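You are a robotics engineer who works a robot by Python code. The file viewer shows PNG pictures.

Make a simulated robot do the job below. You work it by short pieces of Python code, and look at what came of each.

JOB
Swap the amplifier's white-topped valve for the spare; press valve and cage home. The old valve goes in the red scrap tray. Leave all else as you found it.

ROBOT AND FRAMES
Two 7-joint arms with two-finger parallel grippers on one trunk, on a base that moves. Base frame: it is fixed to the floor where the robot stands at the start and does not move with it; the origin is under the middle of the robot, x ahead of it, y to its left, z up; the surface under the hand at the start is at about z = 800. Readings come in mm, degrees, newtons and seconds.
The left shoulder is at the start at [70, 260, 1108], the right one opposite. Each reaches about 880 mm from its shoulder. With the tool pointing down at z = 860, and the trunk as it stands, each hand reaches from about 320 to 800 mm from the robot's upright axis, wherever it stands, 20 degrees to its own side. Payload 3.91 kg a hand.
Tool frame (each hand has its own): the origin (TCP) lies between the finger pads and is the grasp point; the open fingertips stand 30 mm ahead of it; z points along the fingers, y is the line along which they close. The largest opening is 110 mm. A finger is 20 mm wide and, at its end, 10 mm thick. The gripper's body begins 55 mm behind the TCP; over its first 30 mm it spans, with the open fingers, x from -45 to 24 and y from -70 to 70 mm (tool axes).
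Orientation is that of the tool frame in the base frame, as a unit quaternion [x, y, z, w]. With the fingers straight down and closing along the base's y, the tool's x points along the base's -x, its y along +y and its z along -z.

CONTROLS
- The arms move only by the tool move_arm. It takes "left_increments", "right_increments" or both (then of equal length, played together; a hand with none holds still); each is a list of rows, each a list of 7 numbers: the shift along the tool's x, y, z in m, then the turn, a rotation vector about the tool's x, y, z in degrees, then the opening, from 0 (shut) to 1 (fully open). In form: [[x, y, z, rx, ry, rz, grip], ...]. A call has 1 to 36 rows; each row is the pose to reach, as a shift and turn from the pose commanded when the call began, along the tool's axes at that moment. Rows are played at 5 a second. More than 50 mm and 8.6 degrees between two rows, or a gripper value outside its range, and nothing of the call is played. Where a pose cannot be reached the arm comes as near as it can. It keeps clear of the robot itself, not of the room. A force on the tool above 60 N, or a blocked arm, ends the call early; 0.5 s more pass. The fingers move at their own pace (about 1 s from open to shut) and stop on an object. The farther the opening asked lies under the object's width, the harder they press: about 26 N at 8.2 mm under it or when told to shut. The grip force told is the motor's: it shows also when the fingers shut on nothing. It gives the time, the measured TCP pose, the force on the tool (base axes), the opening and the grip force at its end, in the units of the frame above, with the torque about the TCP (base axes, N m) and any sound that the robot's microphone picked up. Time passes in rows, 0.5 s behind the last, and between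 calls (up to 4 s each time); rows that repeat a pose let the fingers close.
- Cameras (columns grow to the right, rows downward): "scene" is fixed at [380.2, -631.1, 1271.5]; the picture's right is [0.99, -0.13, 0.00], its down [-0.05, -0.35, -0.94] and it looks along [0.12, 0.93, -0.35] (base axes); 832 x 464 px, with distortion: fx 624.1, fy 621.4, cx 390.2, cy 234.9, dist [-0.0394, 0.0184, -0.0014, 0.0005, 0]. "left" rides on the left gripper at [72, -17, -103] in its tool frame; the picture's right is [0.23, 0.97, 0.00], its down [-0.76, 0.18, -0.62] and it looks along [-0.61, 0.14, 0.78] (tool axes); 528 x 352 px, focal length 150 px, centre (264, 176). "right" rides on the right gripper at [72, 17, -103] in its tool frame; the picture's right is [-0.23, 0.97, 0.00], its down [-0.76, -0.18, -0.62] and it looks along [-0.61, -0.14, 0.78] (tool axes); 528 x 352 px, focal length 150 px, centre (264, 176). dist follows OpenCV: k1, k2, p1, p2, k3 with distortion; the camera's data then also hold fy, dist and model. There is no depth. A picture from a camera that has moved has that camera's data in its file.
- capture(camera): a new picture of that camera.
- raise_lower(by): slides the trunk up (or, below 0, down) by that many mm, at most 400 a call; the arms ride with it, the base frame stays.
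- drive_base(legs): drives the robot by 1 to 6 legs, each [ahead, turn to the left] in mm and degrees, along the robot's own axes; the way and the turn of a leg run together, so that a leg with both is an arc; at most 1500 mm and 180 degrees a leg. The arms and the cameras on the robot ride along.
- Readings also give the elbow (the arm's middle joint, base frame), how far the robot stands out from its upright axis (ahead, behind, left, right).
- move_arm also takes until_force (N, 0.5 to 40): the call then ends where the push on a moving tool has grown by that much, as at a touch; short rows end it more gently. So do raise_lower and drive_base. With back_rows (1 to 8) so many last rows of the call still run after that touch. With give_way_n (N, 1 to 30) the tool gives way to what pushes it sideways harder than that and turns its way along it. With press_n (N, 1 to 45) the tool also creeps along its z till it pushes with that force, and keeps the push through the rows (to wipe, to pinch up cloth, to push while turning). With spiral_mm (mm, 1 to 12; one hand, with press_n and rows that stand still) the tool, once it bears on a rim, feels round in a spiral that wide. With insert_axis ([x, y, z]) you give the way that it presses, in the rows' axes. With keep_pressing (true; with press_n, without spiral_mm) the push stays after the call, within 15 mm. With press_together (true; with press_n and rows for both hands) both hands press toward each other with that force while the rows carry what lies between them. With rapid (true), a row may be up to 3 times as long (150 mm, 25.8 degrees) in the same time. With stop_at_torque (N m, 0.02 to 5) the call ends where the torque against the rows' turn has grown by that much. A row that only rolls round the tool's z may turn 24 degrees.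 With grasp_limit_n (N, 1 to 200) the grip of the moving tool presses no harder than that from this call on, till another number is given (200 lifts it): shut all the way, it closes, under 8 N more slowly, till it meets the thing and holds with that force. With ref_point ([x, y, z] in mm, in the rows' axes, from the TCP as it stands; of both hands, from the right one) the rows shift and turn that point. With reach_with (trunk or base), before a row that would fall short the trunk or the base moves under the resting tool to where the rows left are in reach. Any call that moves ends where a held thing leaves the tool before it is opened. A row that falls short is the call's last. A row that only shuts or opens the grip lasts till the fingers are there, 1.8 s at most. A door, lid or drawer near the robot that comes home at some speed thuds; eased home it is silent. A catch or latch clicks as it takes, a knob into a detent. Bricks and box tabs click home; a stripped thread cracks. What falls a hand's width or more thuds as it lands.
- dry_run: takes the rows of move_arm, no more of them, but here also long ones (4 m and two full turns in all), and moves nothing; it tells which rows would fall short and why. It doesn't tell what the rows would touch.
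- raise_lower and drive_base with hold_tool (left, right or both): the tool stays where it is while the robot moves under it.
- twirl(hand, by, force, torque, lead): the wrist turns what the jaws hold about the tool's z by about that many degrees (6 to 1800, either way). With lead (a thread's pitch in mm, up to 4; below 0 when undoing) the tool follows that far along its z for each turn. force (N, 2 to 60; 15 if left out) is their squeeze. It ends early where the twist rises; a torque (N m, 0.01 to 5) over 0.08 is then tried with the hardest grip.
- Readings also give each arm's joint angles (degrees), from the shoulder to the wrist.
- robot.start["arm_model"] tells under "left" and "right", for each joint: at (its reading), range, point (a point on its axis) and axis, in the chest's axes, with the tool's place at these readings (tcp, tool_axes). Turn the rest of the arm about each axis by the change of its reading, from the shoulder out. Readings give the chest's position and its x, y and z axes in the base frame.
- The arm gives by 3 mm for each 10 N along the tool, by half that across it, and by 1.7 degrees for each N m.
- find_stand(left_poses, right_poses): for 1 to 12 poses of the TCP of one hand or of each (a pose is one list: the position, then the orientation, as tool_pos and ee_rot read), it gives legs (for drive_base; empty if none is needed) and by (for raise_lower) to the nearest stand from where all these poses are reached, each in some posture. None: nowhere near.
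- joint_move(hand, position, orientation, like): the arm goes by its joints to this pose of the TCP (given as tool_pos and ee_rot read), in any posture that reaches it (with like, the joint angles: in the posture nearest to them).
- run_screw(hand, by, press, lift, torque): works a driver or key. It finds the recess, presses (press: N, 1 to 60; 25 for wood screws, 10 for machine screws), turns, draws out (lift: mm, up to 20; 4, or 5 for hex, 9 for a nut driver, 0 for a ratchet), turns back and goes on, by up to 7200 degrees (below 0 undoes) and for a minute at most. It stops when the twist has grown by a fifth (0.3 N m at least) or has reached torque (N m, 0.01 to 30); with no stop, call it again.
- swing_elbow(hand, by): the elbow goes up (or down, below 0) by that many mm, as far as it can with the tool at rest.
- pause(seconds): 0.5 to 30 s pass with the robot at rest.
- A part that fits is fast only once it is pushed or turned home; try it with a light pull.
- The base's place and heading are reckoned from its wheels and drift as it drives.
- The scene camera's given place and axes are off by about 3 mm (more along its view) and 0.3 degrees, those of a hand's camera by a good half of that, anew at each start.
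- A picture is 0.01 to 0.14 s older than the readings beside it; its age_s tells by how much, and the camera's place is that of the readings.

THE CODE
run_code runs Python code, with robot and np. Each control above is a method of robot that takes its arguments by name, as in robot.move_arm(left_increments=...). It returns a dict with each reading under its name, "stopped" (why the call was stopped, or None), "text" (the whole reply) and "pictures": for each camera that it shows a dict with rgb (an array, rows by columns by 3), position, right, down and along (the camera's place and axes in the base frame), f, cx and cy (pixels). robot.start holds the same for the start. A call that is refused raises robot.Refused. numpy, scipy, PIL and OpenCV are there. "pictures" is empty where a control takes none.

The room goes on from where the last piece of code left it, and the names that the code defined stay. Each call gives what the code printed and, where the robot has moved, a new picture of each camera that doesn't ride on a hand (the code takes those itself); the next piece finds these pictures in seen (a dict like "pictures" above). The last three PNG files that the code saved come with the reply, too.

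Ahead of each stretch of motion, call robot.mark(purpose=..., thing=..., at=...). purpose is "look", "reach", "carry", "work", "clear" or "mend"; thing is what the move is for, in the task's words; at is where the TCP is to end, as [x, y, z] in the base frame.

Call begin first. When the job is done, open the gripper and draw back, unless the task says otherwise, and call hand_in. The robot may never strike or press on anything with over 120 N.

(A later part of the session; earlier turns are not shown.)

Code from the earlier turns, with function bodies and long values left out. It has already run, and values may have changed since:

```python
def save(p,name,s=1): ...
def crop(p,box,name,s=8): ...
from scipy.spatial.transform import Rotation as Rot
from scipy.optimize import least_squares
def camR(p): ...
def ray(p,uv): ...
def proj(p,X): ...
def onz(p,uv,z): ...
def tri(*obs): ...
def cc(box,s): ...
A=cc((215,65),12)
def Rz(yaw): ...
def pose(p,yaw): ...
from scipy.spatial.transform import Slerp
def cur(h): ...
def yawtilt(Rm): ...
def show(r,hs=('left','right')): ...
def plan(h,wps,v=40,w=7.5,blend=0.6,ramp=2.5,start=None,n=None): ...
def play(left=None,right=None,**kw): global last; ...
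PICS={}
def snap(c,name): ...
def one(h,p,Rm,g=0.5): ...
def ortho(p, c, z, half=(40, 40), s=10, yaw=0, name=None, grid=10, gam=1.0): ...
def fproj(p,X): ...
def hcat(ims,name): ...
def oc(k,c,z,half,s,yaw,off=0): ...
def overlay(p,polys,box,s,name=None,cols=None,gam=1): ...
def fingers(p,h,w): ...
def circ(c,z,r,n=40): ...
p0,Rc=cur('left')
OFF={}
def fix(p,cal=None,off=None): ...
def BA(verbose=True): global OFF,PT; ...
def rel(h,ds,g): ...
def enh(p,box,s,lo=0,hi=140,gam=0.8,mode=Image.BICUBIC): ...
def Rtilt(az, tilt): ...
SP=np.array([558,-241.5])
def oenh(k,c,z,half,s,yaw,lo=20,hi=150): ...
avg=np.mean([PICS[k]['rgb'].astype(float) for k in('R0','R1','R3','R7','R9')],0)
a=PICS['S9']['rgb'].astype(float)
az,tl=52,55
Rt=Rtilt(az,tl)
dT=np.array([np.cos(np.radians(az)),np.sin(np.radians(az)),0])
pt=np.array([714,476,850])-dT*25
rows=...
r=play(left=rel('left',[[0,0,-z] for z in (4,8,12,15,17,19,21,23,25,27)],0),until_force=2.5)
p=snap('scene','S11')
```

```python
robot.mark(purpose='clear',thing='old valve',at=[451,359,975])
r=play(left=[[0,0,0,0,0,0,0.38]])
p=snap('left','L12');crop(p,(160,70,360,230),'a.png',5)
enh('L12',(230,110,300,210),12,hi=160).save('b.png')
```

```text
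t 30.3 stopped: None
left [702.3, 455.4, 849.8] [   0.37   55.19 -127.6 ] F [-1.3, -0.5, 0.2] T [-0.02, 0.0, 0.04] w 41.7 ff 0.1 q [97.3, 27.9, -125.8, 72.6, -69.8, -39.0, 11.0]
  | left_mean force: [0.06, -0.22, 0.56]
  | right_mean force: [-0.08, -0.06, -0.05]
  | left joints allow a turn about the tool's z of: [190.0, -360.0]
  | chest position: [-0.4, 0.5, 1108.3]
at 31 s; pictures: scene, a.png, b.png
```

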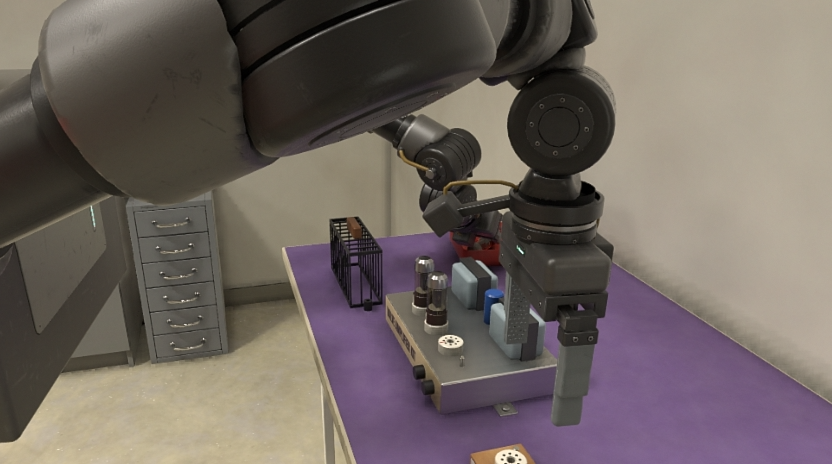

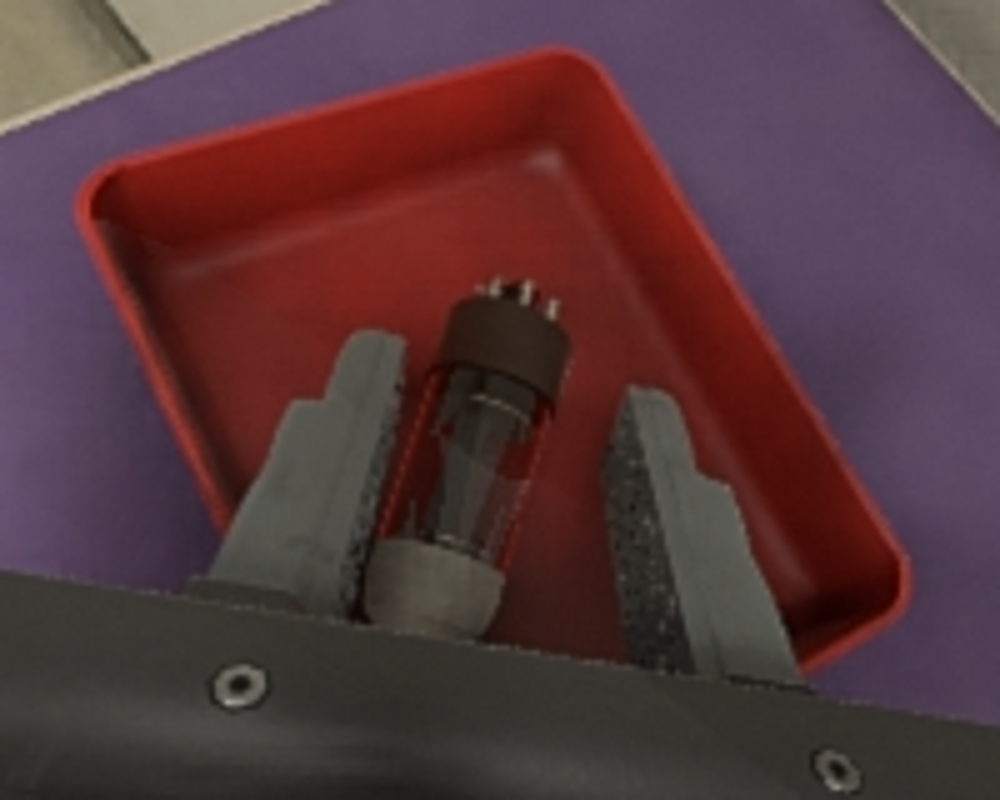

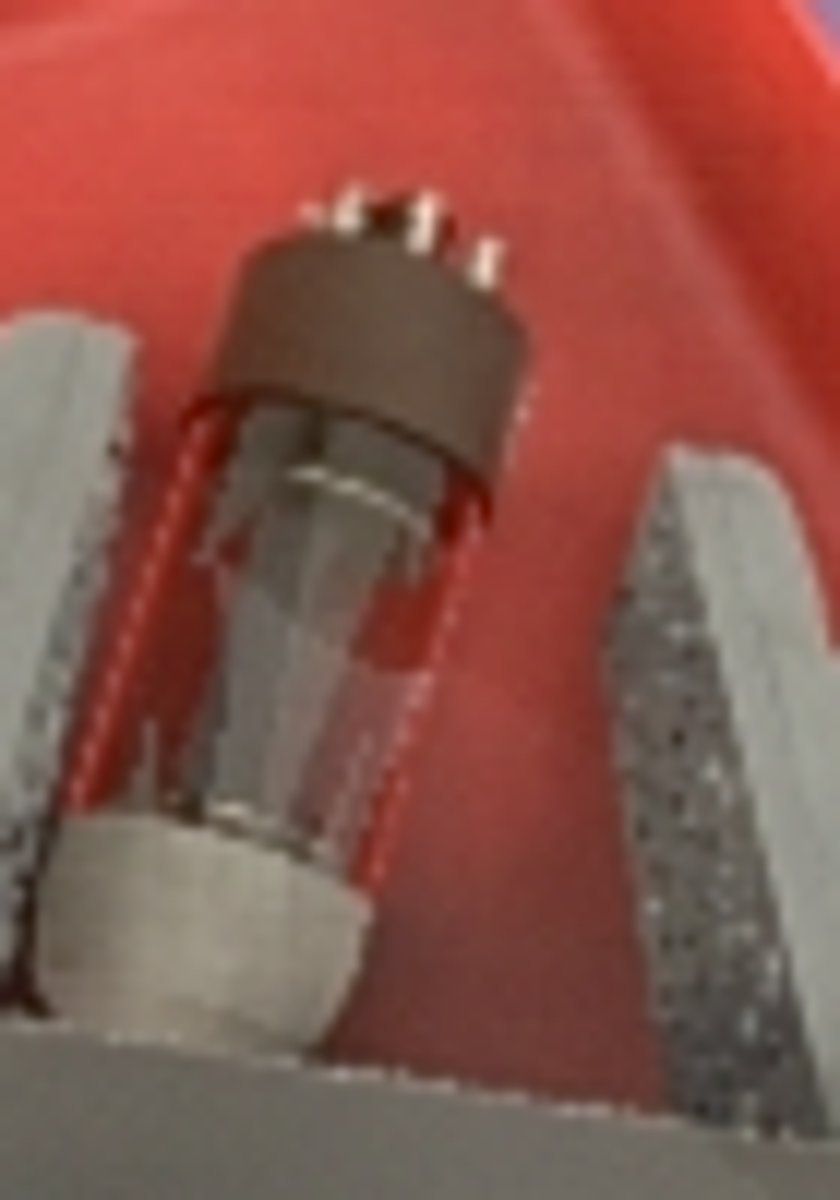

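```python
p0,R0_=cur('left')
Rc=Rz(-81.85)
r=play(left=plan('left',[(p0+[-20,-22,75],R0_,0.38),([470,362,1000],Rc,0.38),([450.6,359.4,975],Rc,0.38)]))
p=snap('left','L13');save(p,'c.png',2)
robot.mark(purpose='reach',thing='spare valve',at=[558,-241,865])
r=play(right=plan('right',[([558,-241,930],Rz(62),0.5)]))
p=snap('right','R14');save(p,'a.png',2)
enh('R14',(225,85,305,175),12,hi=190).save('b.png')
p=snap('scene','S14')
```

```text
t 34.1 stopped: None
left [448.0, 361.2, 975.7] [  0.     0.   -82.13] F [-0.1, 0.4, 0.2] T [-0.03, 0.01, 0.01] w 41.7 ff 0.0 q [134.0, 48.6, -127.4, 119.4, -74.5, 22.9, 72.4]
  | left joints allow a turn about the tool's z of: [240.0, -100.0]
  | chest position: [0.7, 0.6, 1109.3]
t 36.5 stopped: None
right [560.0, -241.4, 929.9] [ 0.06  0.1  61.85] F [0.2, -0.1, -0.6] T [0.0, 0.0, 0.02] w 55.9 ff 0.1 q [119.8, 24.9, -126.3, 95.9, -64.8, 24.4, 95.9]
  | right joints allow a turn about the tool's z of: [80.0, -270.0]
  | chest position: [0.5, 0.3, 1108.0]
at 37 s; pictures: scene, c.png, a.png, b.png
```

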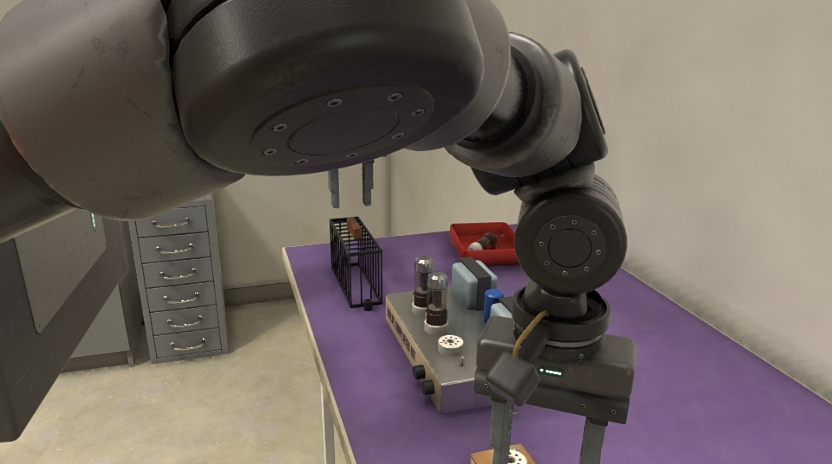

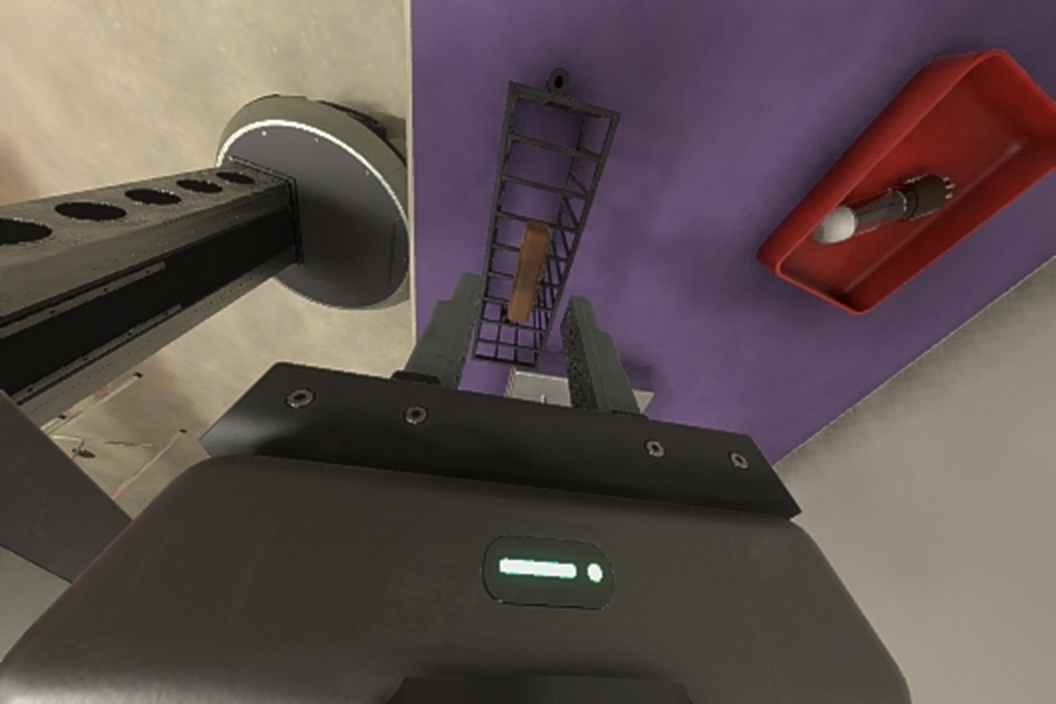

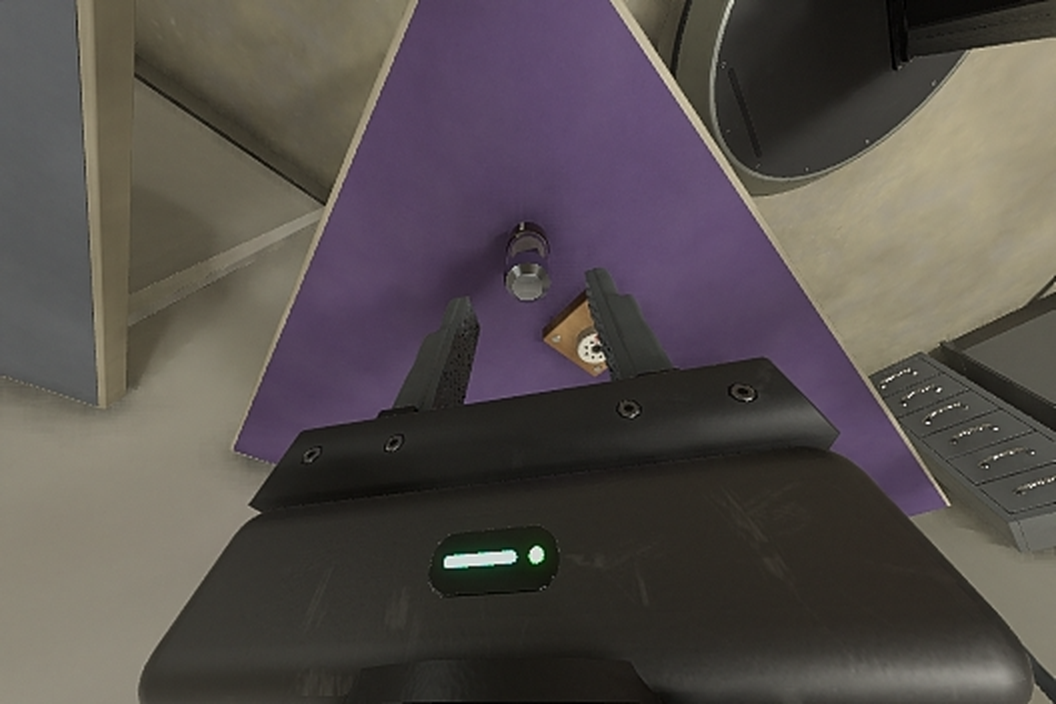

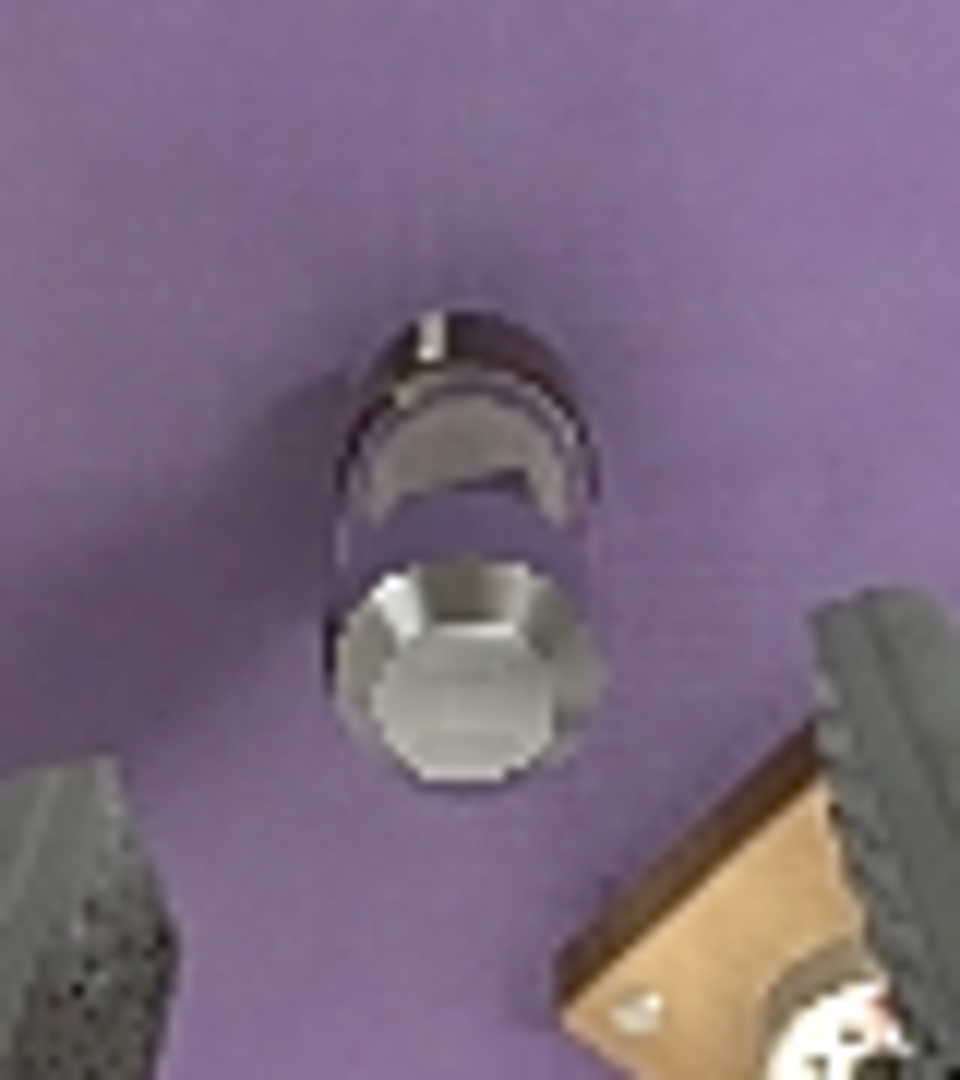

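```python
K14=cc((225,85),12)
print('cap',tri((fix('R0'),A(252,690)),(fix('R14'),K14(468,668))))
print('mica',tri((fix('R0'),A(297,572)),(fix('R14'),K14(465,500))))
hcat([ortho(fix('R0'),PT['blk'],PT['blk'][2],(20,20),12,0),ortho(fix('R14'),PT['blk'],PT['blk'][2],(20,20),12,0)],'b.png')
def valve(c,zb,key=None):
    m=[circ(c,zb,14),circ(c,zb+16,14),circ(c,zb+23,11.3),circ(c,zb+56,13.5),circ(c,zb+70,10)]
    if key is not None:
        a=np.radians(key);m.append(np.array([[c[0]+14.2*np.cos(a),c[1]+14.2*np.sin(a),z] for z in(zb,zb+16)]))
    return m
SP=np.array([558,-241.5])
hcat([overlay(fix('R0'),valve(SP,809),(220,95,260,140),18,gam=0.7),overlay(fix('R14'),valve(SP,809,245),(243,105,285,155),18,gam=0.7)],'a.png')
p=PICS['R14'];t,Rm=p['tcp']['right'];print(Rm.inv().apply(p['position']-t))
```

```text
cap (array([ 558.97, -241.36,  874.68]), array([0.45, 0.36]))
mica (array([ 558.8 , -241.21,  829.43]), array([1.2, 1. ]))
[  73.2    18.08 -103.26]
at 37 s; pictures: b.png, a.png
```

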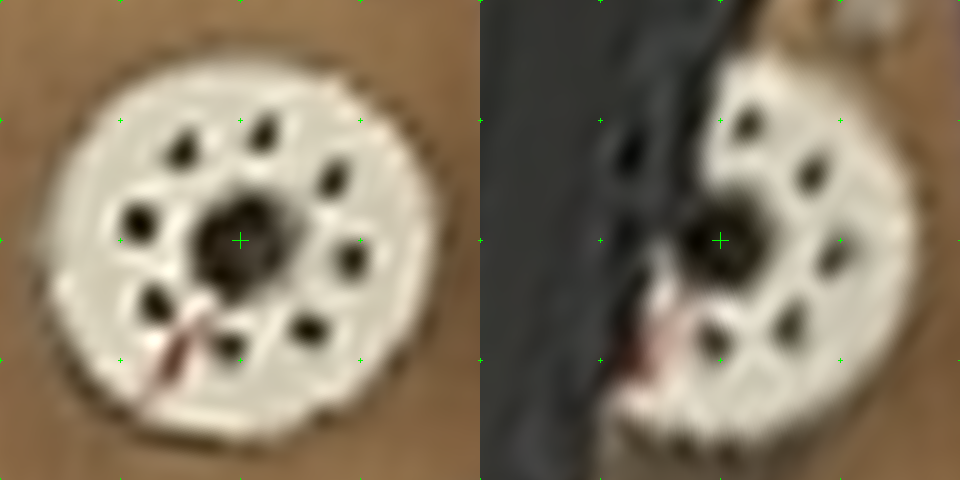

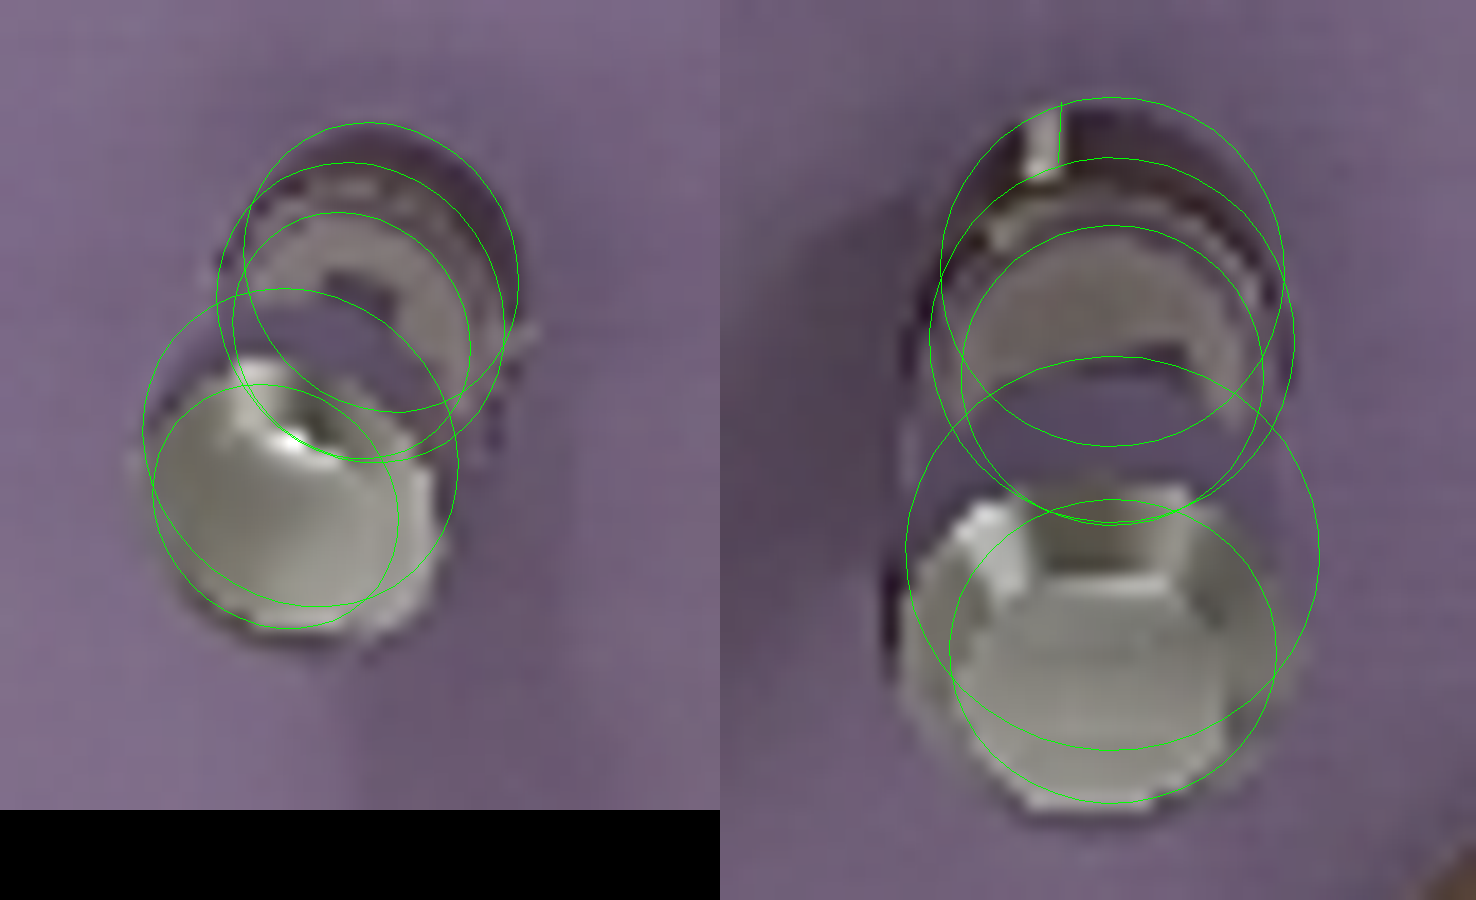

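```python
for y in (20,10,0,-10,-20):
    rows=plan('right',[([558.7,-241.4,870],Rz(66),0),([558.7,-241.4,965],Rz(66),0),([550.5,55.5,965],Rz(y),0),([550.5,55.5,915],Rz(y),0)])
    print(y,robot.dry_run(right_increments=rows)['text'])
```

```text
20 every row is in reach
10 every row is in reach
0 every row is in reach
-10 right hand would fall short: row 17, 18 (row 17: joint 5, 7 at its end (1 is at the shoulder); short by 11.0 mm and 0.0 degrees; another posture of the arm reaches the last pose; with reach_with the robot looks for a place from which the rows are in reach)
-20 right hand would fall short: row 16, 17, 18, 19, 20 (row 16: joint 5, 7 at its end (1 is at the shoulder); short by 6.0 mm and 2.0 degrees; another posture of the arm reaches the last pose; with reach_with the robot looks for a place from which the rows are in reach)
at 37 s; pictures: scene
```

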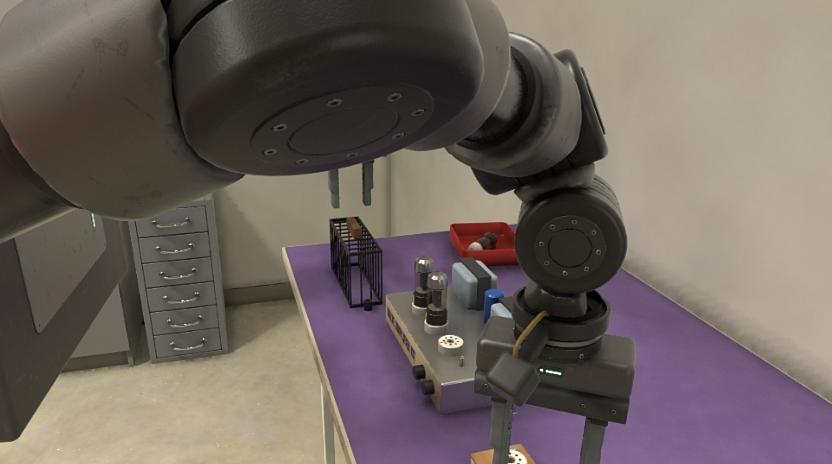

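```python
CAMOFF={'left':np.array([72.3,-16.9,-103]),'right':np.array([72.3,16.9,-103])}
def camtcp(k):
    p=PICS[k];t,Rm=p['tcp'][p['cam']];return np.array(p['position'])+OFF.get(k,np.zeros(6))[:3]-Rm.apply(CAMOFF[p['cam']]),Rm
print(camtcp('R14')[0])
r=play(right=plan('right',[([558.9,-241.3,863],Rz(80),0.36)],v=22,start=camtcp('R14')))
p=snap('right','R15')
t,Rm=camtcp('R15');print(t)
overlay(fix('R15'),valve(t[:2],809,245),(230,115,300,205),12,'a.png',gam=0.7)
```

```text
[ 558.54 -241.63  930.16]
t 38.2 stopped: None
right [558.9, -240.0, 862.0] [ 0.09 -0.07 79.77] F [1.0, 0.3, 0.4] T [-0.03, 0.02, 0.02] w 39.8 ff 0.0 q [111.7, 25.3, -126.0, 95.4, -62.0, 17.1, 78.2]
  | right joints allow a turn about the tool's z of: [100.0, -250.0]
  | chest position: [0.9, 0.5, 1108.2]
[ 559.04 -239.49  862.67]
at 38 s; pictures: scene, a.png
```

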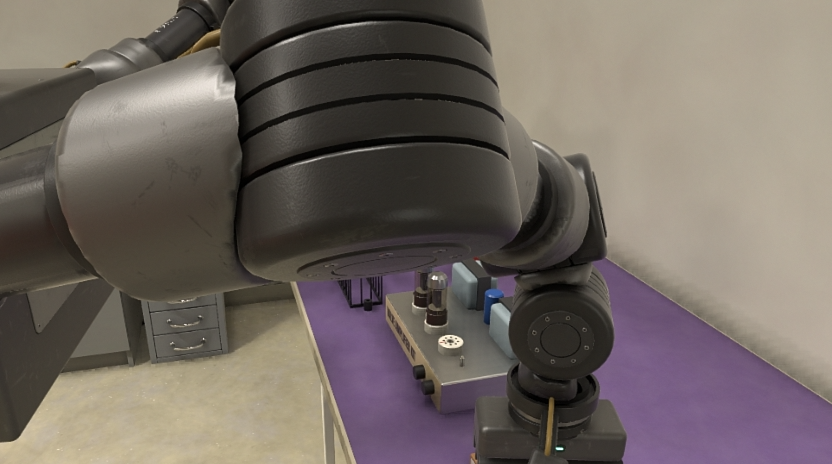

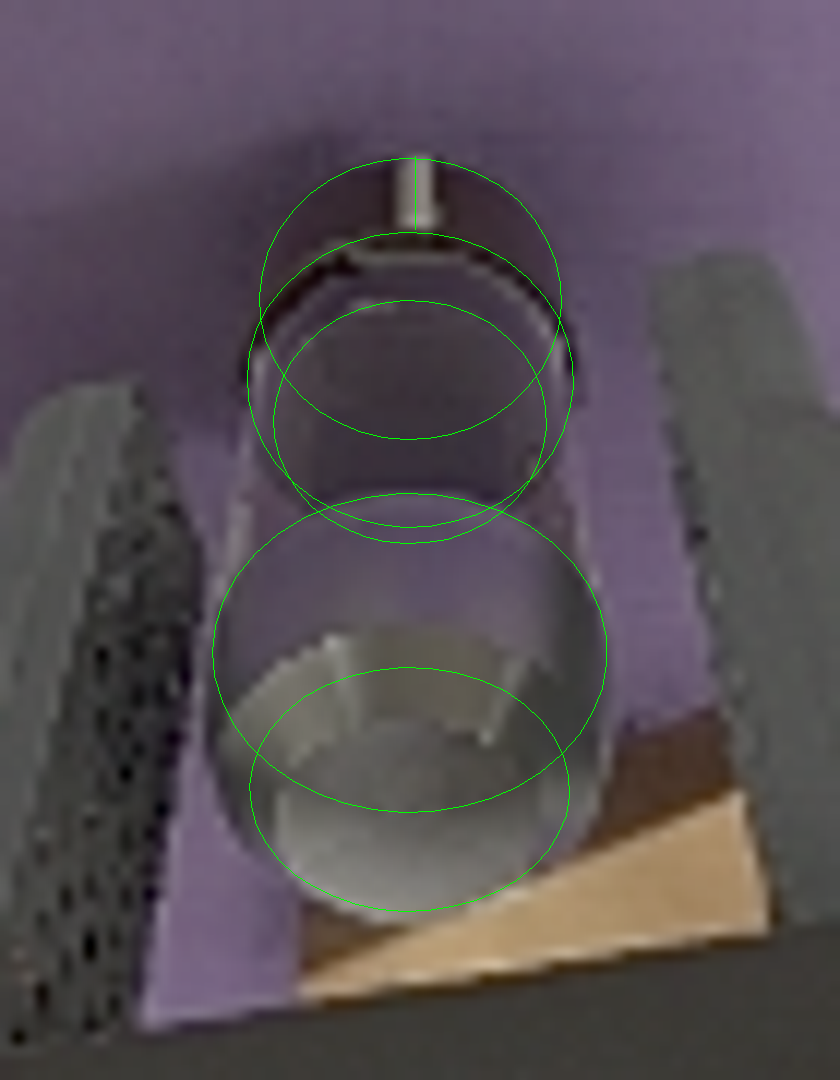

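```python
r=play(right=[[0,0,0,0,0,0,0]])
p=snap('right','R16')
if 22<r['right_gripper_width']<31:
    robot.mark(purpose='carry',thing='spare valve to socket',at=[550.5,55.5,922])
    p0,R0_=cur('right')
    r=play(right=plan('right',[(p0+[0,0,45],R0_,0),([556,-150,958],Rz(62),0),([550.6,55.6,958],Rz(23),0)],blend=0.5))
    p=snap('right','R17');s=snap('scene','S17');snap('left','L17')
    t,Rm=camtcp('R17');print(t)
    crop(p,(230,95,300,205),'a.png',10);crop(s,(410,250,500,380),'b.png',9)
```

```text
t 38.8 stopped: None
right [557.8, -241.1, 863.3] [-0.38 -0.28 79.86] F [0.7, 0.0, 1.2] T [-0.01, 0.0, 0.01] w 25.8 ff 25.0 q [111.8, 25.5, -125.9, 96.0, -61.9, 16.5, 78.7]
  | left_mean force: [0.03, 0.25, -0.43]
  | right_mean force: [-0.07, 0.05, -0.06]
  | right joints allow a turn about the tool's z of: [100.0, -250.0]
  | chest position: [0.9, 0.3, 1108.2]
t 41.6 stopped: None
right [552.4, 55.8, 956.9] [ 0.18  0.31 23.07] F [-0.2, 0.9, -0.8] T [0.01, 0.0, 0.0] w 25.8 ff 26.2 q [116.0, -14.5, -116.1, 64.9, -70.6, 36.8, 146.5]
  | right joints allow a turn about the tool's z of: [30.0, -120.0]
  | chest position: [-0.5, -0.3, 1108.4]
[551.29  55.86 958.05]
at 42 s; pictures: scene, a.png, b.png
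```

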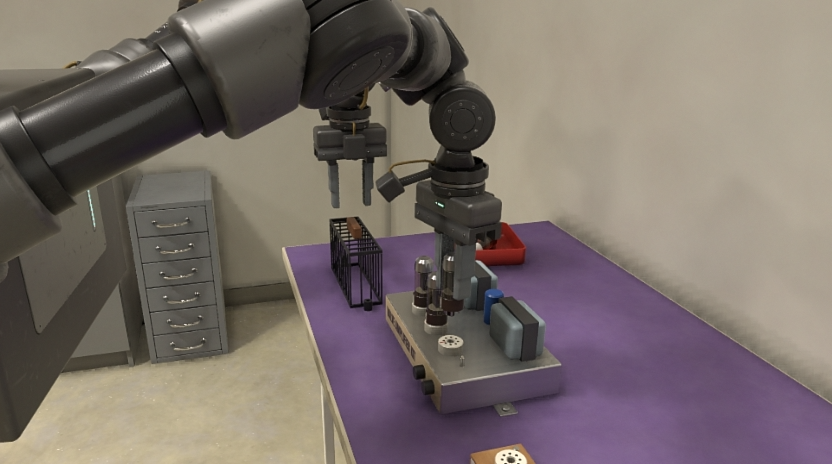

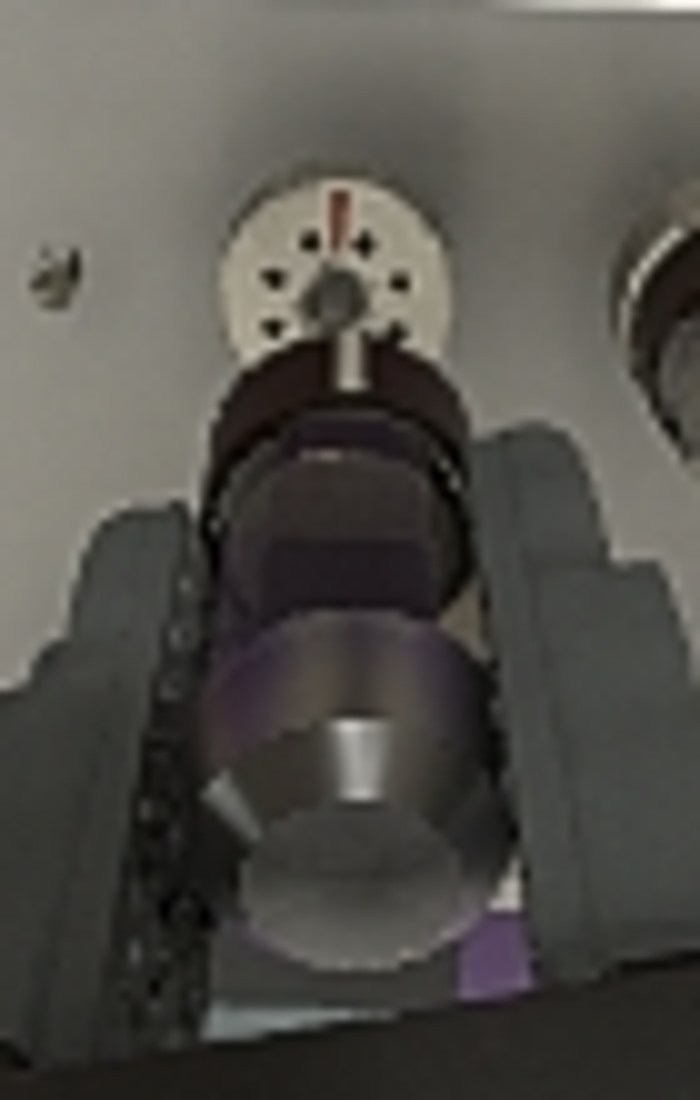

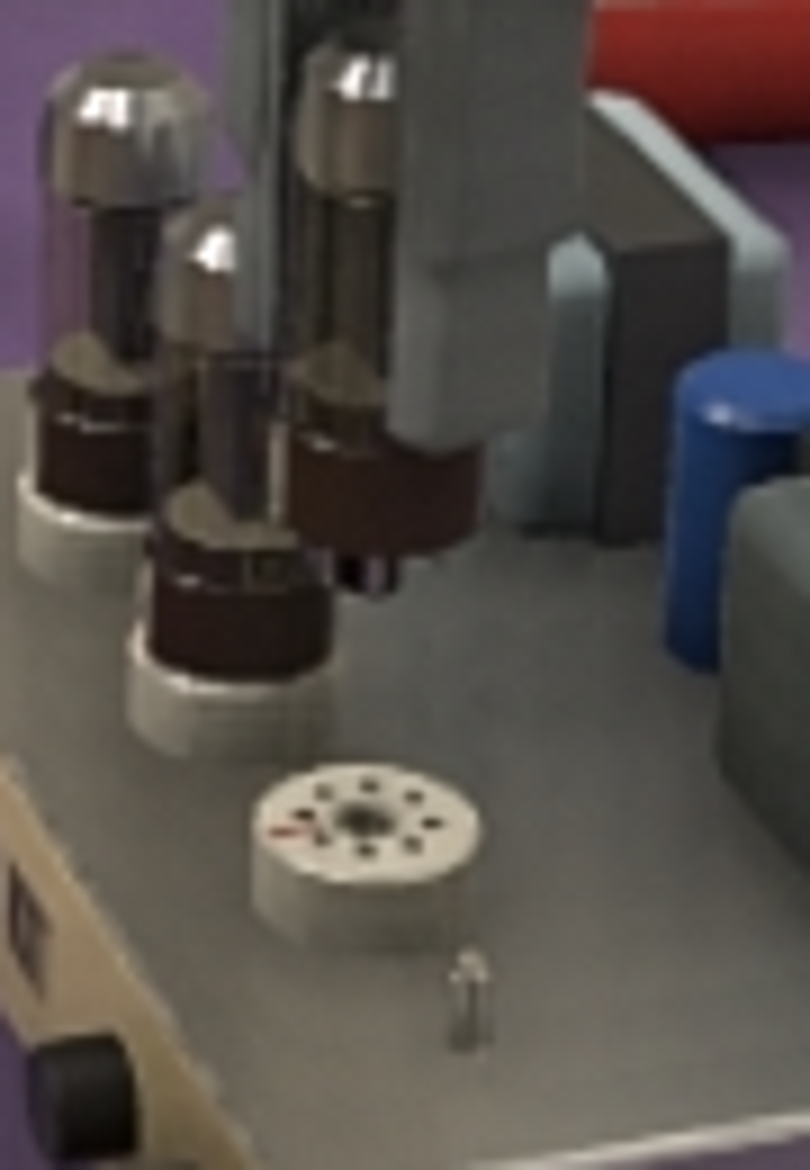

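```python
K17=cc((230,95),10);S17=cc((410,250),9)
pr=fix('R17');ps=fix('S17')
def fitsock(p,uvs,angs,z):
    Xs=np.array([onz(p,uv,z)[:2] for uv in uvs])
    f=lambda x:(x[:2]+x[3]*np.stack([np.cos(np.radians(np.array(angs)+x[2])),np.sin(np.radians(np.array(angs)+x[2]))],1)-Xs).ravel()
    s=least_squares(f,[*Xs.mean(0),188,8.7]);return s.x,np.abs(s.fun).max()
fr=fitsock(pr,[K17(310,242),K17(272,278),K17(273,327),K17(364,243),K17(400,282),K17(396,331)],[22.5,67.5,112.5,-22.5,-67.5,-112.5],855)
fs=fitsock(ps,[S17(323,840),S17(366,851),S17(412,844),S17(432,823),S17(414,797),S17(370,786),S17(325,792),S17(305,814)],[22.5+45*i for i in range(8)],855)
print(fr,fs)
t,Rm=camtcp('R17')
zb=t[2]-53.7
hcat([overlay(pr,valve(fr[0][:2],zb,188.15)+[circ(fr[0][:2],855,16.2)],(243,105,288,200),12,gam=0.6),overlay(ps,valve(fs[0][:2],zb,188.15)+[circ(fs[0][:2],855,16.2)],(430,250,475,355),11,gam=0.6),overlay(fix('S4'),valve(fs[0][:2],855,188.15)+[circ(fs[0][:2],855,16.2)],(430,250,475,355),11,gam=0.6)],'a.png')
```

```text
(array([551.9 ,  55.06, 188.27,   9.24]), np.float64(0.20827596485491995)) (array([550.7 ,  55.36, 188.15,   9.08]), np.float64(0.365055018605716))
at 42 s; pictures: a.png
```

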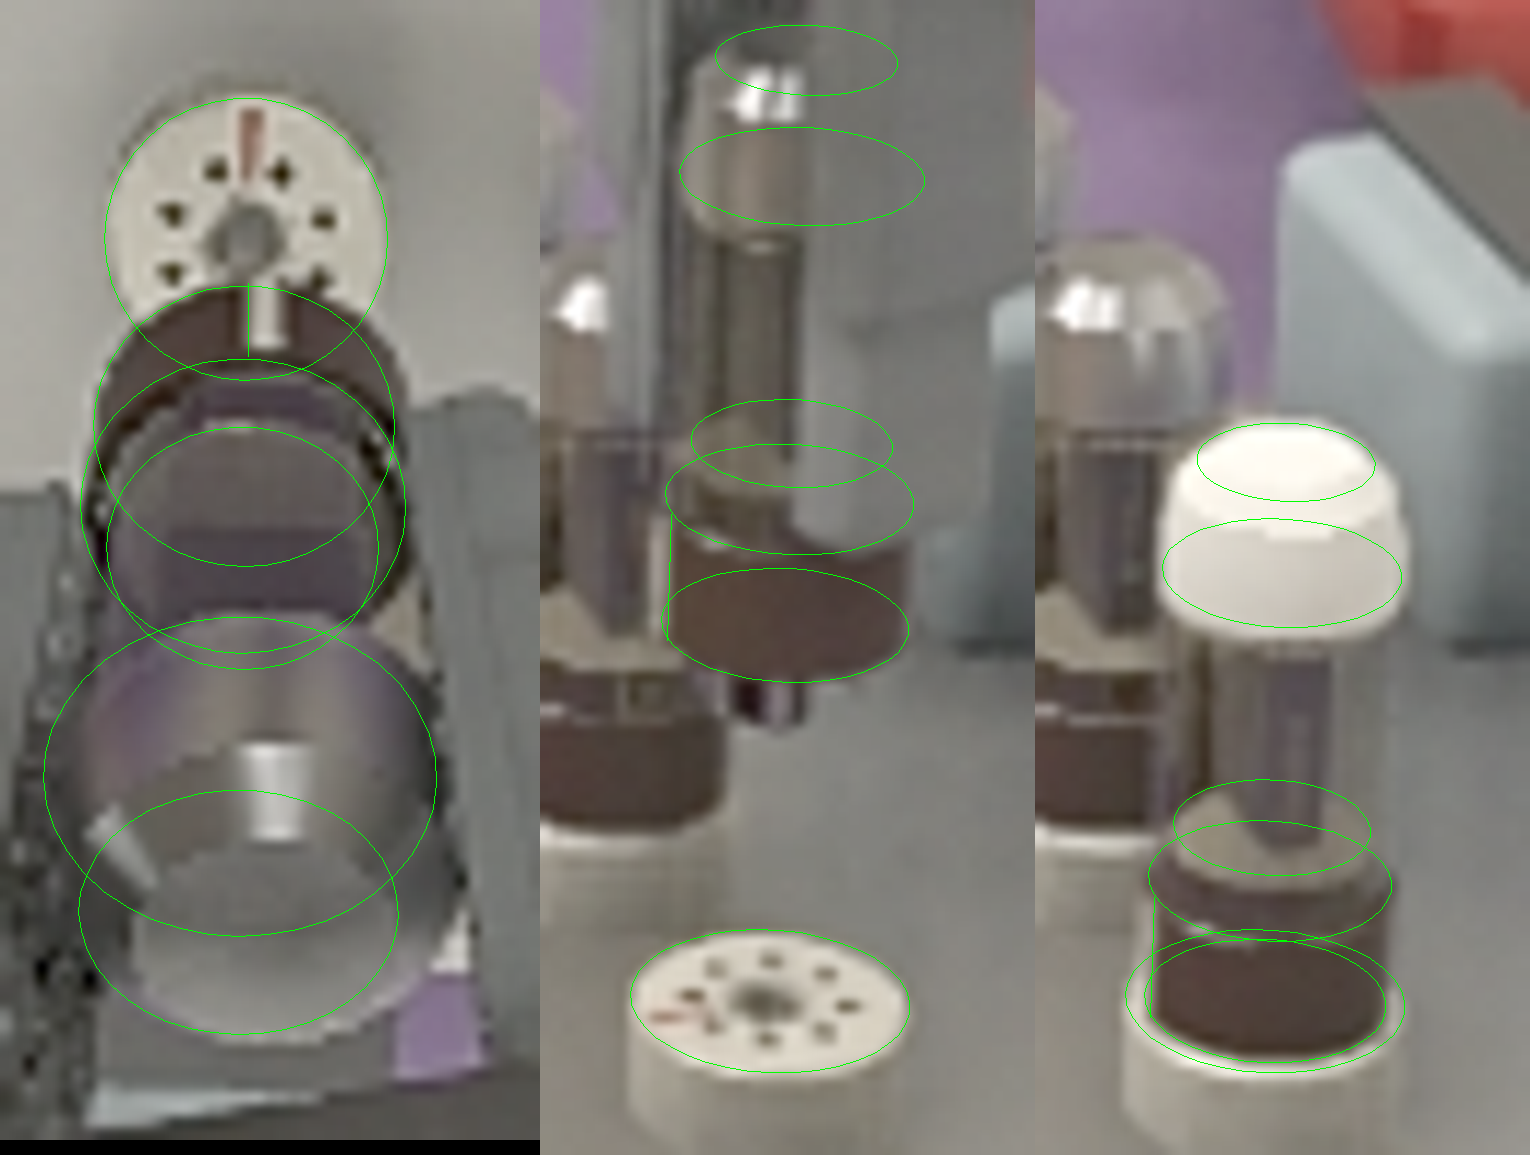

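```python
for k in ('R15','R16','R17'):
    a=PICS[k]['rgb'].astype(float).mean(2)
    print(k)
    for row in (130,131,132):
        w=np.clip(a[row,261:269]-np.median(a[row,258:271]),0,None);print(' stripe',row,round((w*np.arange(261,269)).sum()/w.sum(),2))
    for row in (135,137,139,142):print(' ',row,np.round(a[row,247:256]).astype(int),np.round(a[row,272:281]).astype(int))
m=valve(fr[0][:2],zb,188.15);uv=fproj(pr,circ(fr[0][:2],zb,14,400))
for row in (135,137,139):
    s=uv[np.abs(uv[:,1]-row)<0.12];print(row,s[:,0].min(),s[:,0].max())
print(fproj(pr,m[-1]))
```

```text
R15
 stripe 130 264.25
 stripe 131 264.25
 stripe 132 264.41
  135 [37 39 35 31 33 32 28 24 23] [27 31 34 36 47 52 52 53 55]
  137 [37 35 33 31 35 30 26 30 29] [12 26 33 35 45 52 54 54 55]
  139 [39 36 36 34 31 28 17  4 17] [59 48  8 28 39 51 58 57 56]
  142 [37 36 34 36 13 16 47 37 30] [35 40 50 85 16 29 60 58 57]
R16
 stripe 130 264.52
 stripe 131 264.51
 stripe 132 264.56
  135 [34 31 29 27 27 29 23 24 21] [24 28 30 33 44 46 46 49 48]
  137 [32 29 28 25 31 25 22 25 26] [ 4 28 28 32 36 47 43 46 45]
  139 [29 29 28 25 29 27 16  2 16] [37 56 18 18 44 53 47 48 46]
  142 [29 27 29 31 13 10 45 33 28] [31 34 39 58 41 45 45 47 45]
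R17
 stripe 130 264.56
 stripe 131 264.55
 stripe 132 264.49
  135 [128 126 124 127 122  34  30  33  31] [ 34  38  39  38 105 126 119 118 120]
  137 [125 127 128 137  62  33  35  33  26] [ 11  24  38  44  48 125 129 129 117]
  139 [127 126 129 130  39  37  20  13  21] [31 41  6 16 51 62 58 61 56]
  142 [125 125 136  84  21  15  64  50  39] [42  1 12 63 22 70 64 66 62]
135 251.435886046683 274.1557916614195
137 250.69891710075444 274.9865715572838
139 250.34081483233885 275.3354622700116
[[263.24 128.14]
 [263.19 134.21]]
at 42 s; pictures: none, as the robot has not moved
```

```python
p0,R0_=cur('right')
R1_=Rot.from_euler('z',2.1,degrees=True)*R0_
r=play(right=plan('right',[(p0+[0.3,-0.85,-32],R1_,0)],v=14))
p=snap('right','R18');s=snap('scene','S18')
robot.mark(purpose='work',thing='spare valve into socket',at=[550.8,55.4,909])
r=play(right=rel('right',[[0,0,-z] for z in np.arange(2,21,1.5)],0),until_force=5)
p=snap('right','R19');s=snap('scene','S19');print(camtcp('R18')[0],camtcp('R19')[0])
hcat([enh('S18',(430,290,475,370),12,hi=220),enh('S19',(430,290,475,370),12,hi=220),enh('S4',(430,290,475,370),12,hi=220)],'a.png')
hcat([enh('R18',(240,110,290,170),14,hi=200),enh('R19',(240,110,290,170),14,hi=200)],'b.png')
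```

```text
t 43.0 stopped: None
right [552.0, 55.2, 925.0] [ 0.13  0.56 25.29] F [0.5, 0.2, -0.4] T [0.0, 0.0, -0.02] w 25.8 ff 26.5 q [112.6, -14.3, -116.6, 65.9, -69.0, 33.3, 145.8]
  | right joints allow a turn about the tool's z of: [30.0, -130.0]
  | chest position: [-0.7, -0.2, 1108.4]
t 45.0 stopped: stopped in row 8 (right hand): the force on the tool changed by as much as was asked; the commanded pose now lies on the row's line, as far along as the tool got
right [551.7, 55.3, 916.9] [ 0.1   0.45 25.18] F [0.2, 0.3, -0.3] T [-0.02, 0.02, -0.13] w 25.8 ff 25.2 q [111.7, -14.2, -116.6, 65.9, -68.9, 32.4, 146.0]
  | right joints allow a turn about the tool's z of: [30.0, -130.0]
  | chest position: [-0.8, -0.4, 1108.3]
  | stopped in row 8 (right hand): the force on the tool changed by as much as was asked; the commanded pose now lies on the row's line, as far along as the tool got
[551.38  57.18 923.66] [550.91  55.39 917.41]
at 45 s; pictures: scene, a.png, b.png
```

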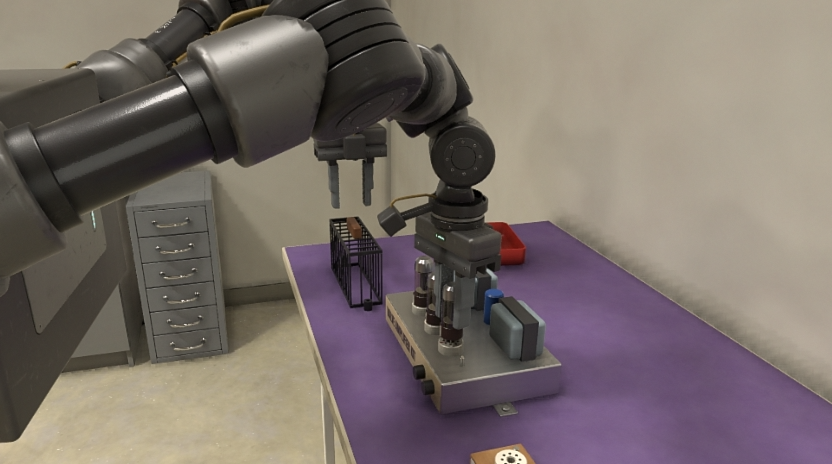

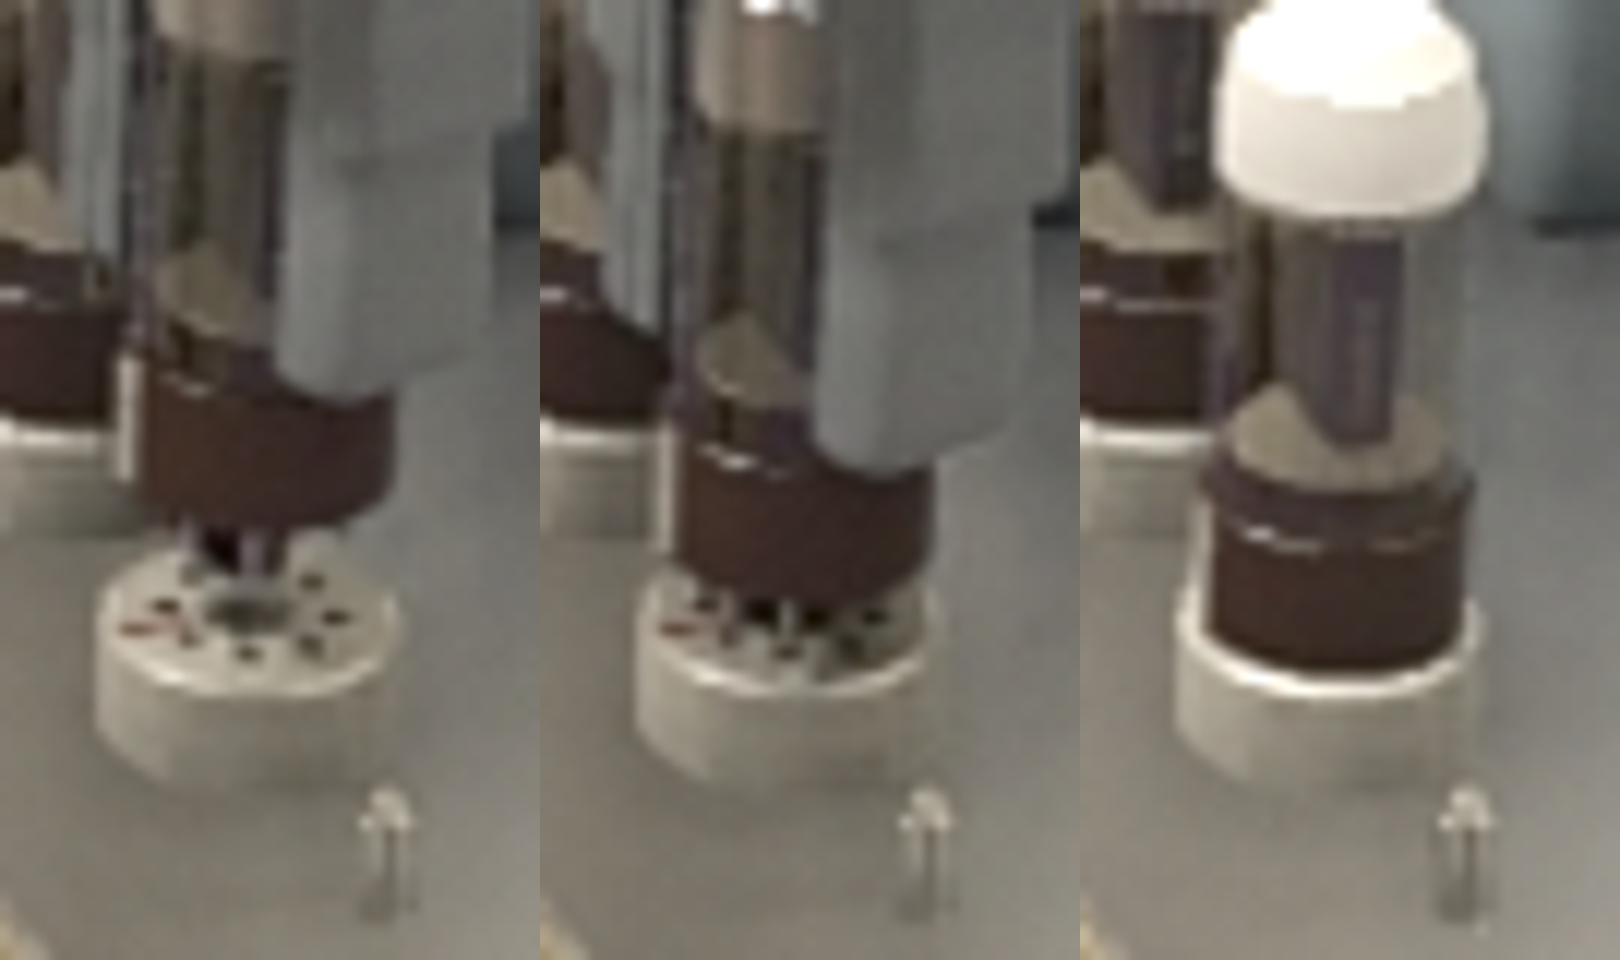

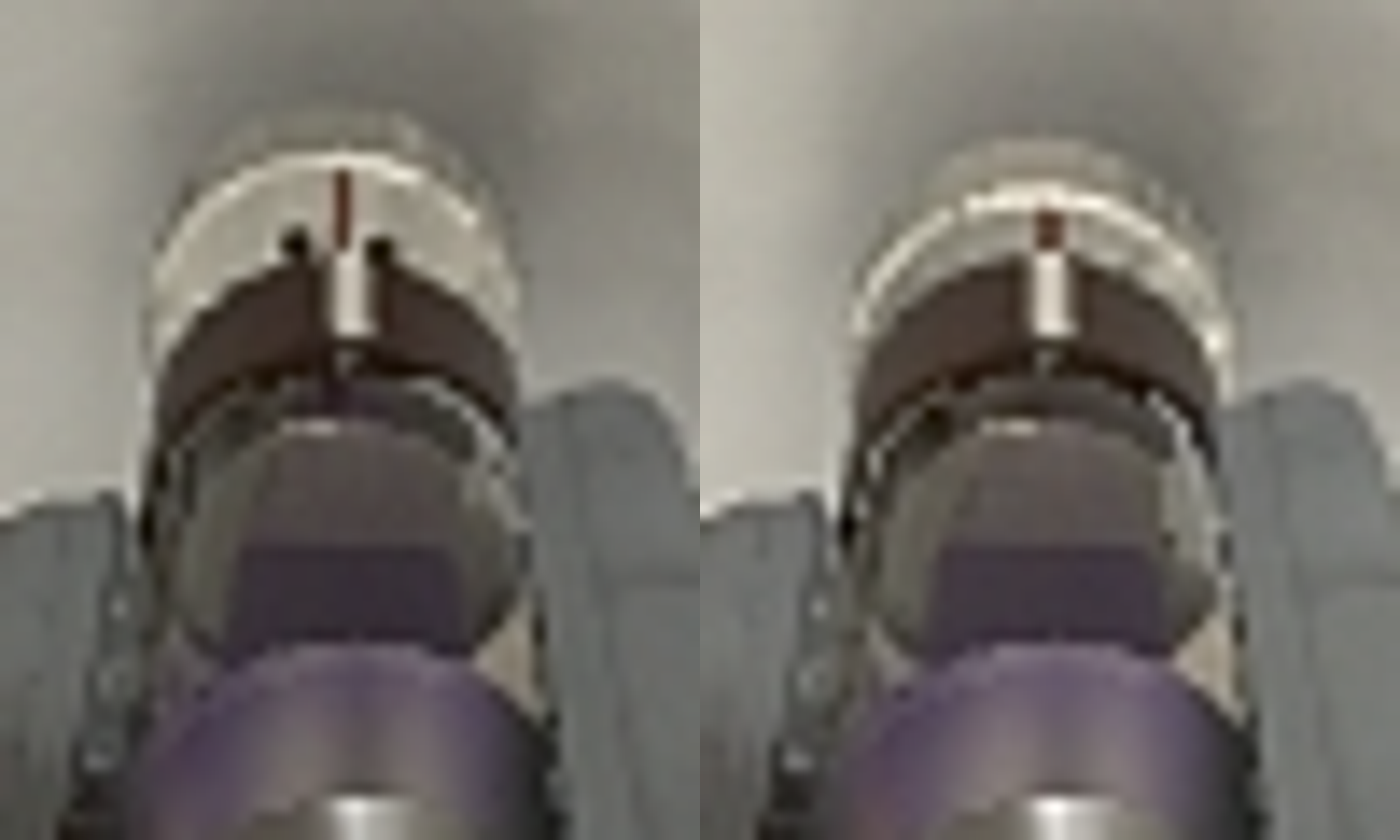

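```python
r=play(right=[[0,0,0,0,0,0.2,0]]*9,press_n=22)
p=snap('right','R20');s=snap('scene','S20');print(camtcp('R20')[0])
hcat([enh('S19',(430,280,475,370),11,hi=220),enh('S20',(430,280,475,370),11,hi=220),enh('S4',(430,280,475,370),11,hi=220)],'a.png')
hcat([enh('R19',(240,110,290,200),11,hi=200),enh('R20',(240,110,290,200),11,hi=200)],'b.png')
```

```text
t 47.1 stopped: None
right [550.8, 54.2, 907.5] [ 0.   0.  24.6] F [-0.3, -2.6, 17.4] T [0.04, 0.04, -0.28] w 25.7 ff 26.9 q [110.4, -13.9, -116.4, 66.3, -68.6, 30.6, 146.9]
  | left_mean force: [-0.07, -0.11, -0.19]
  | right_mean force: [-0.03, -0.84, 15.3]
  | right joints allow a turn about the tool's z of: [30.0, -130.0]
  | chest position: [-0.2, 0.2, 1109.9]
  | heard: snap
[550.07  55.83 906.8 ]
at 47 s; pictures: scene, a.png, b.png
```

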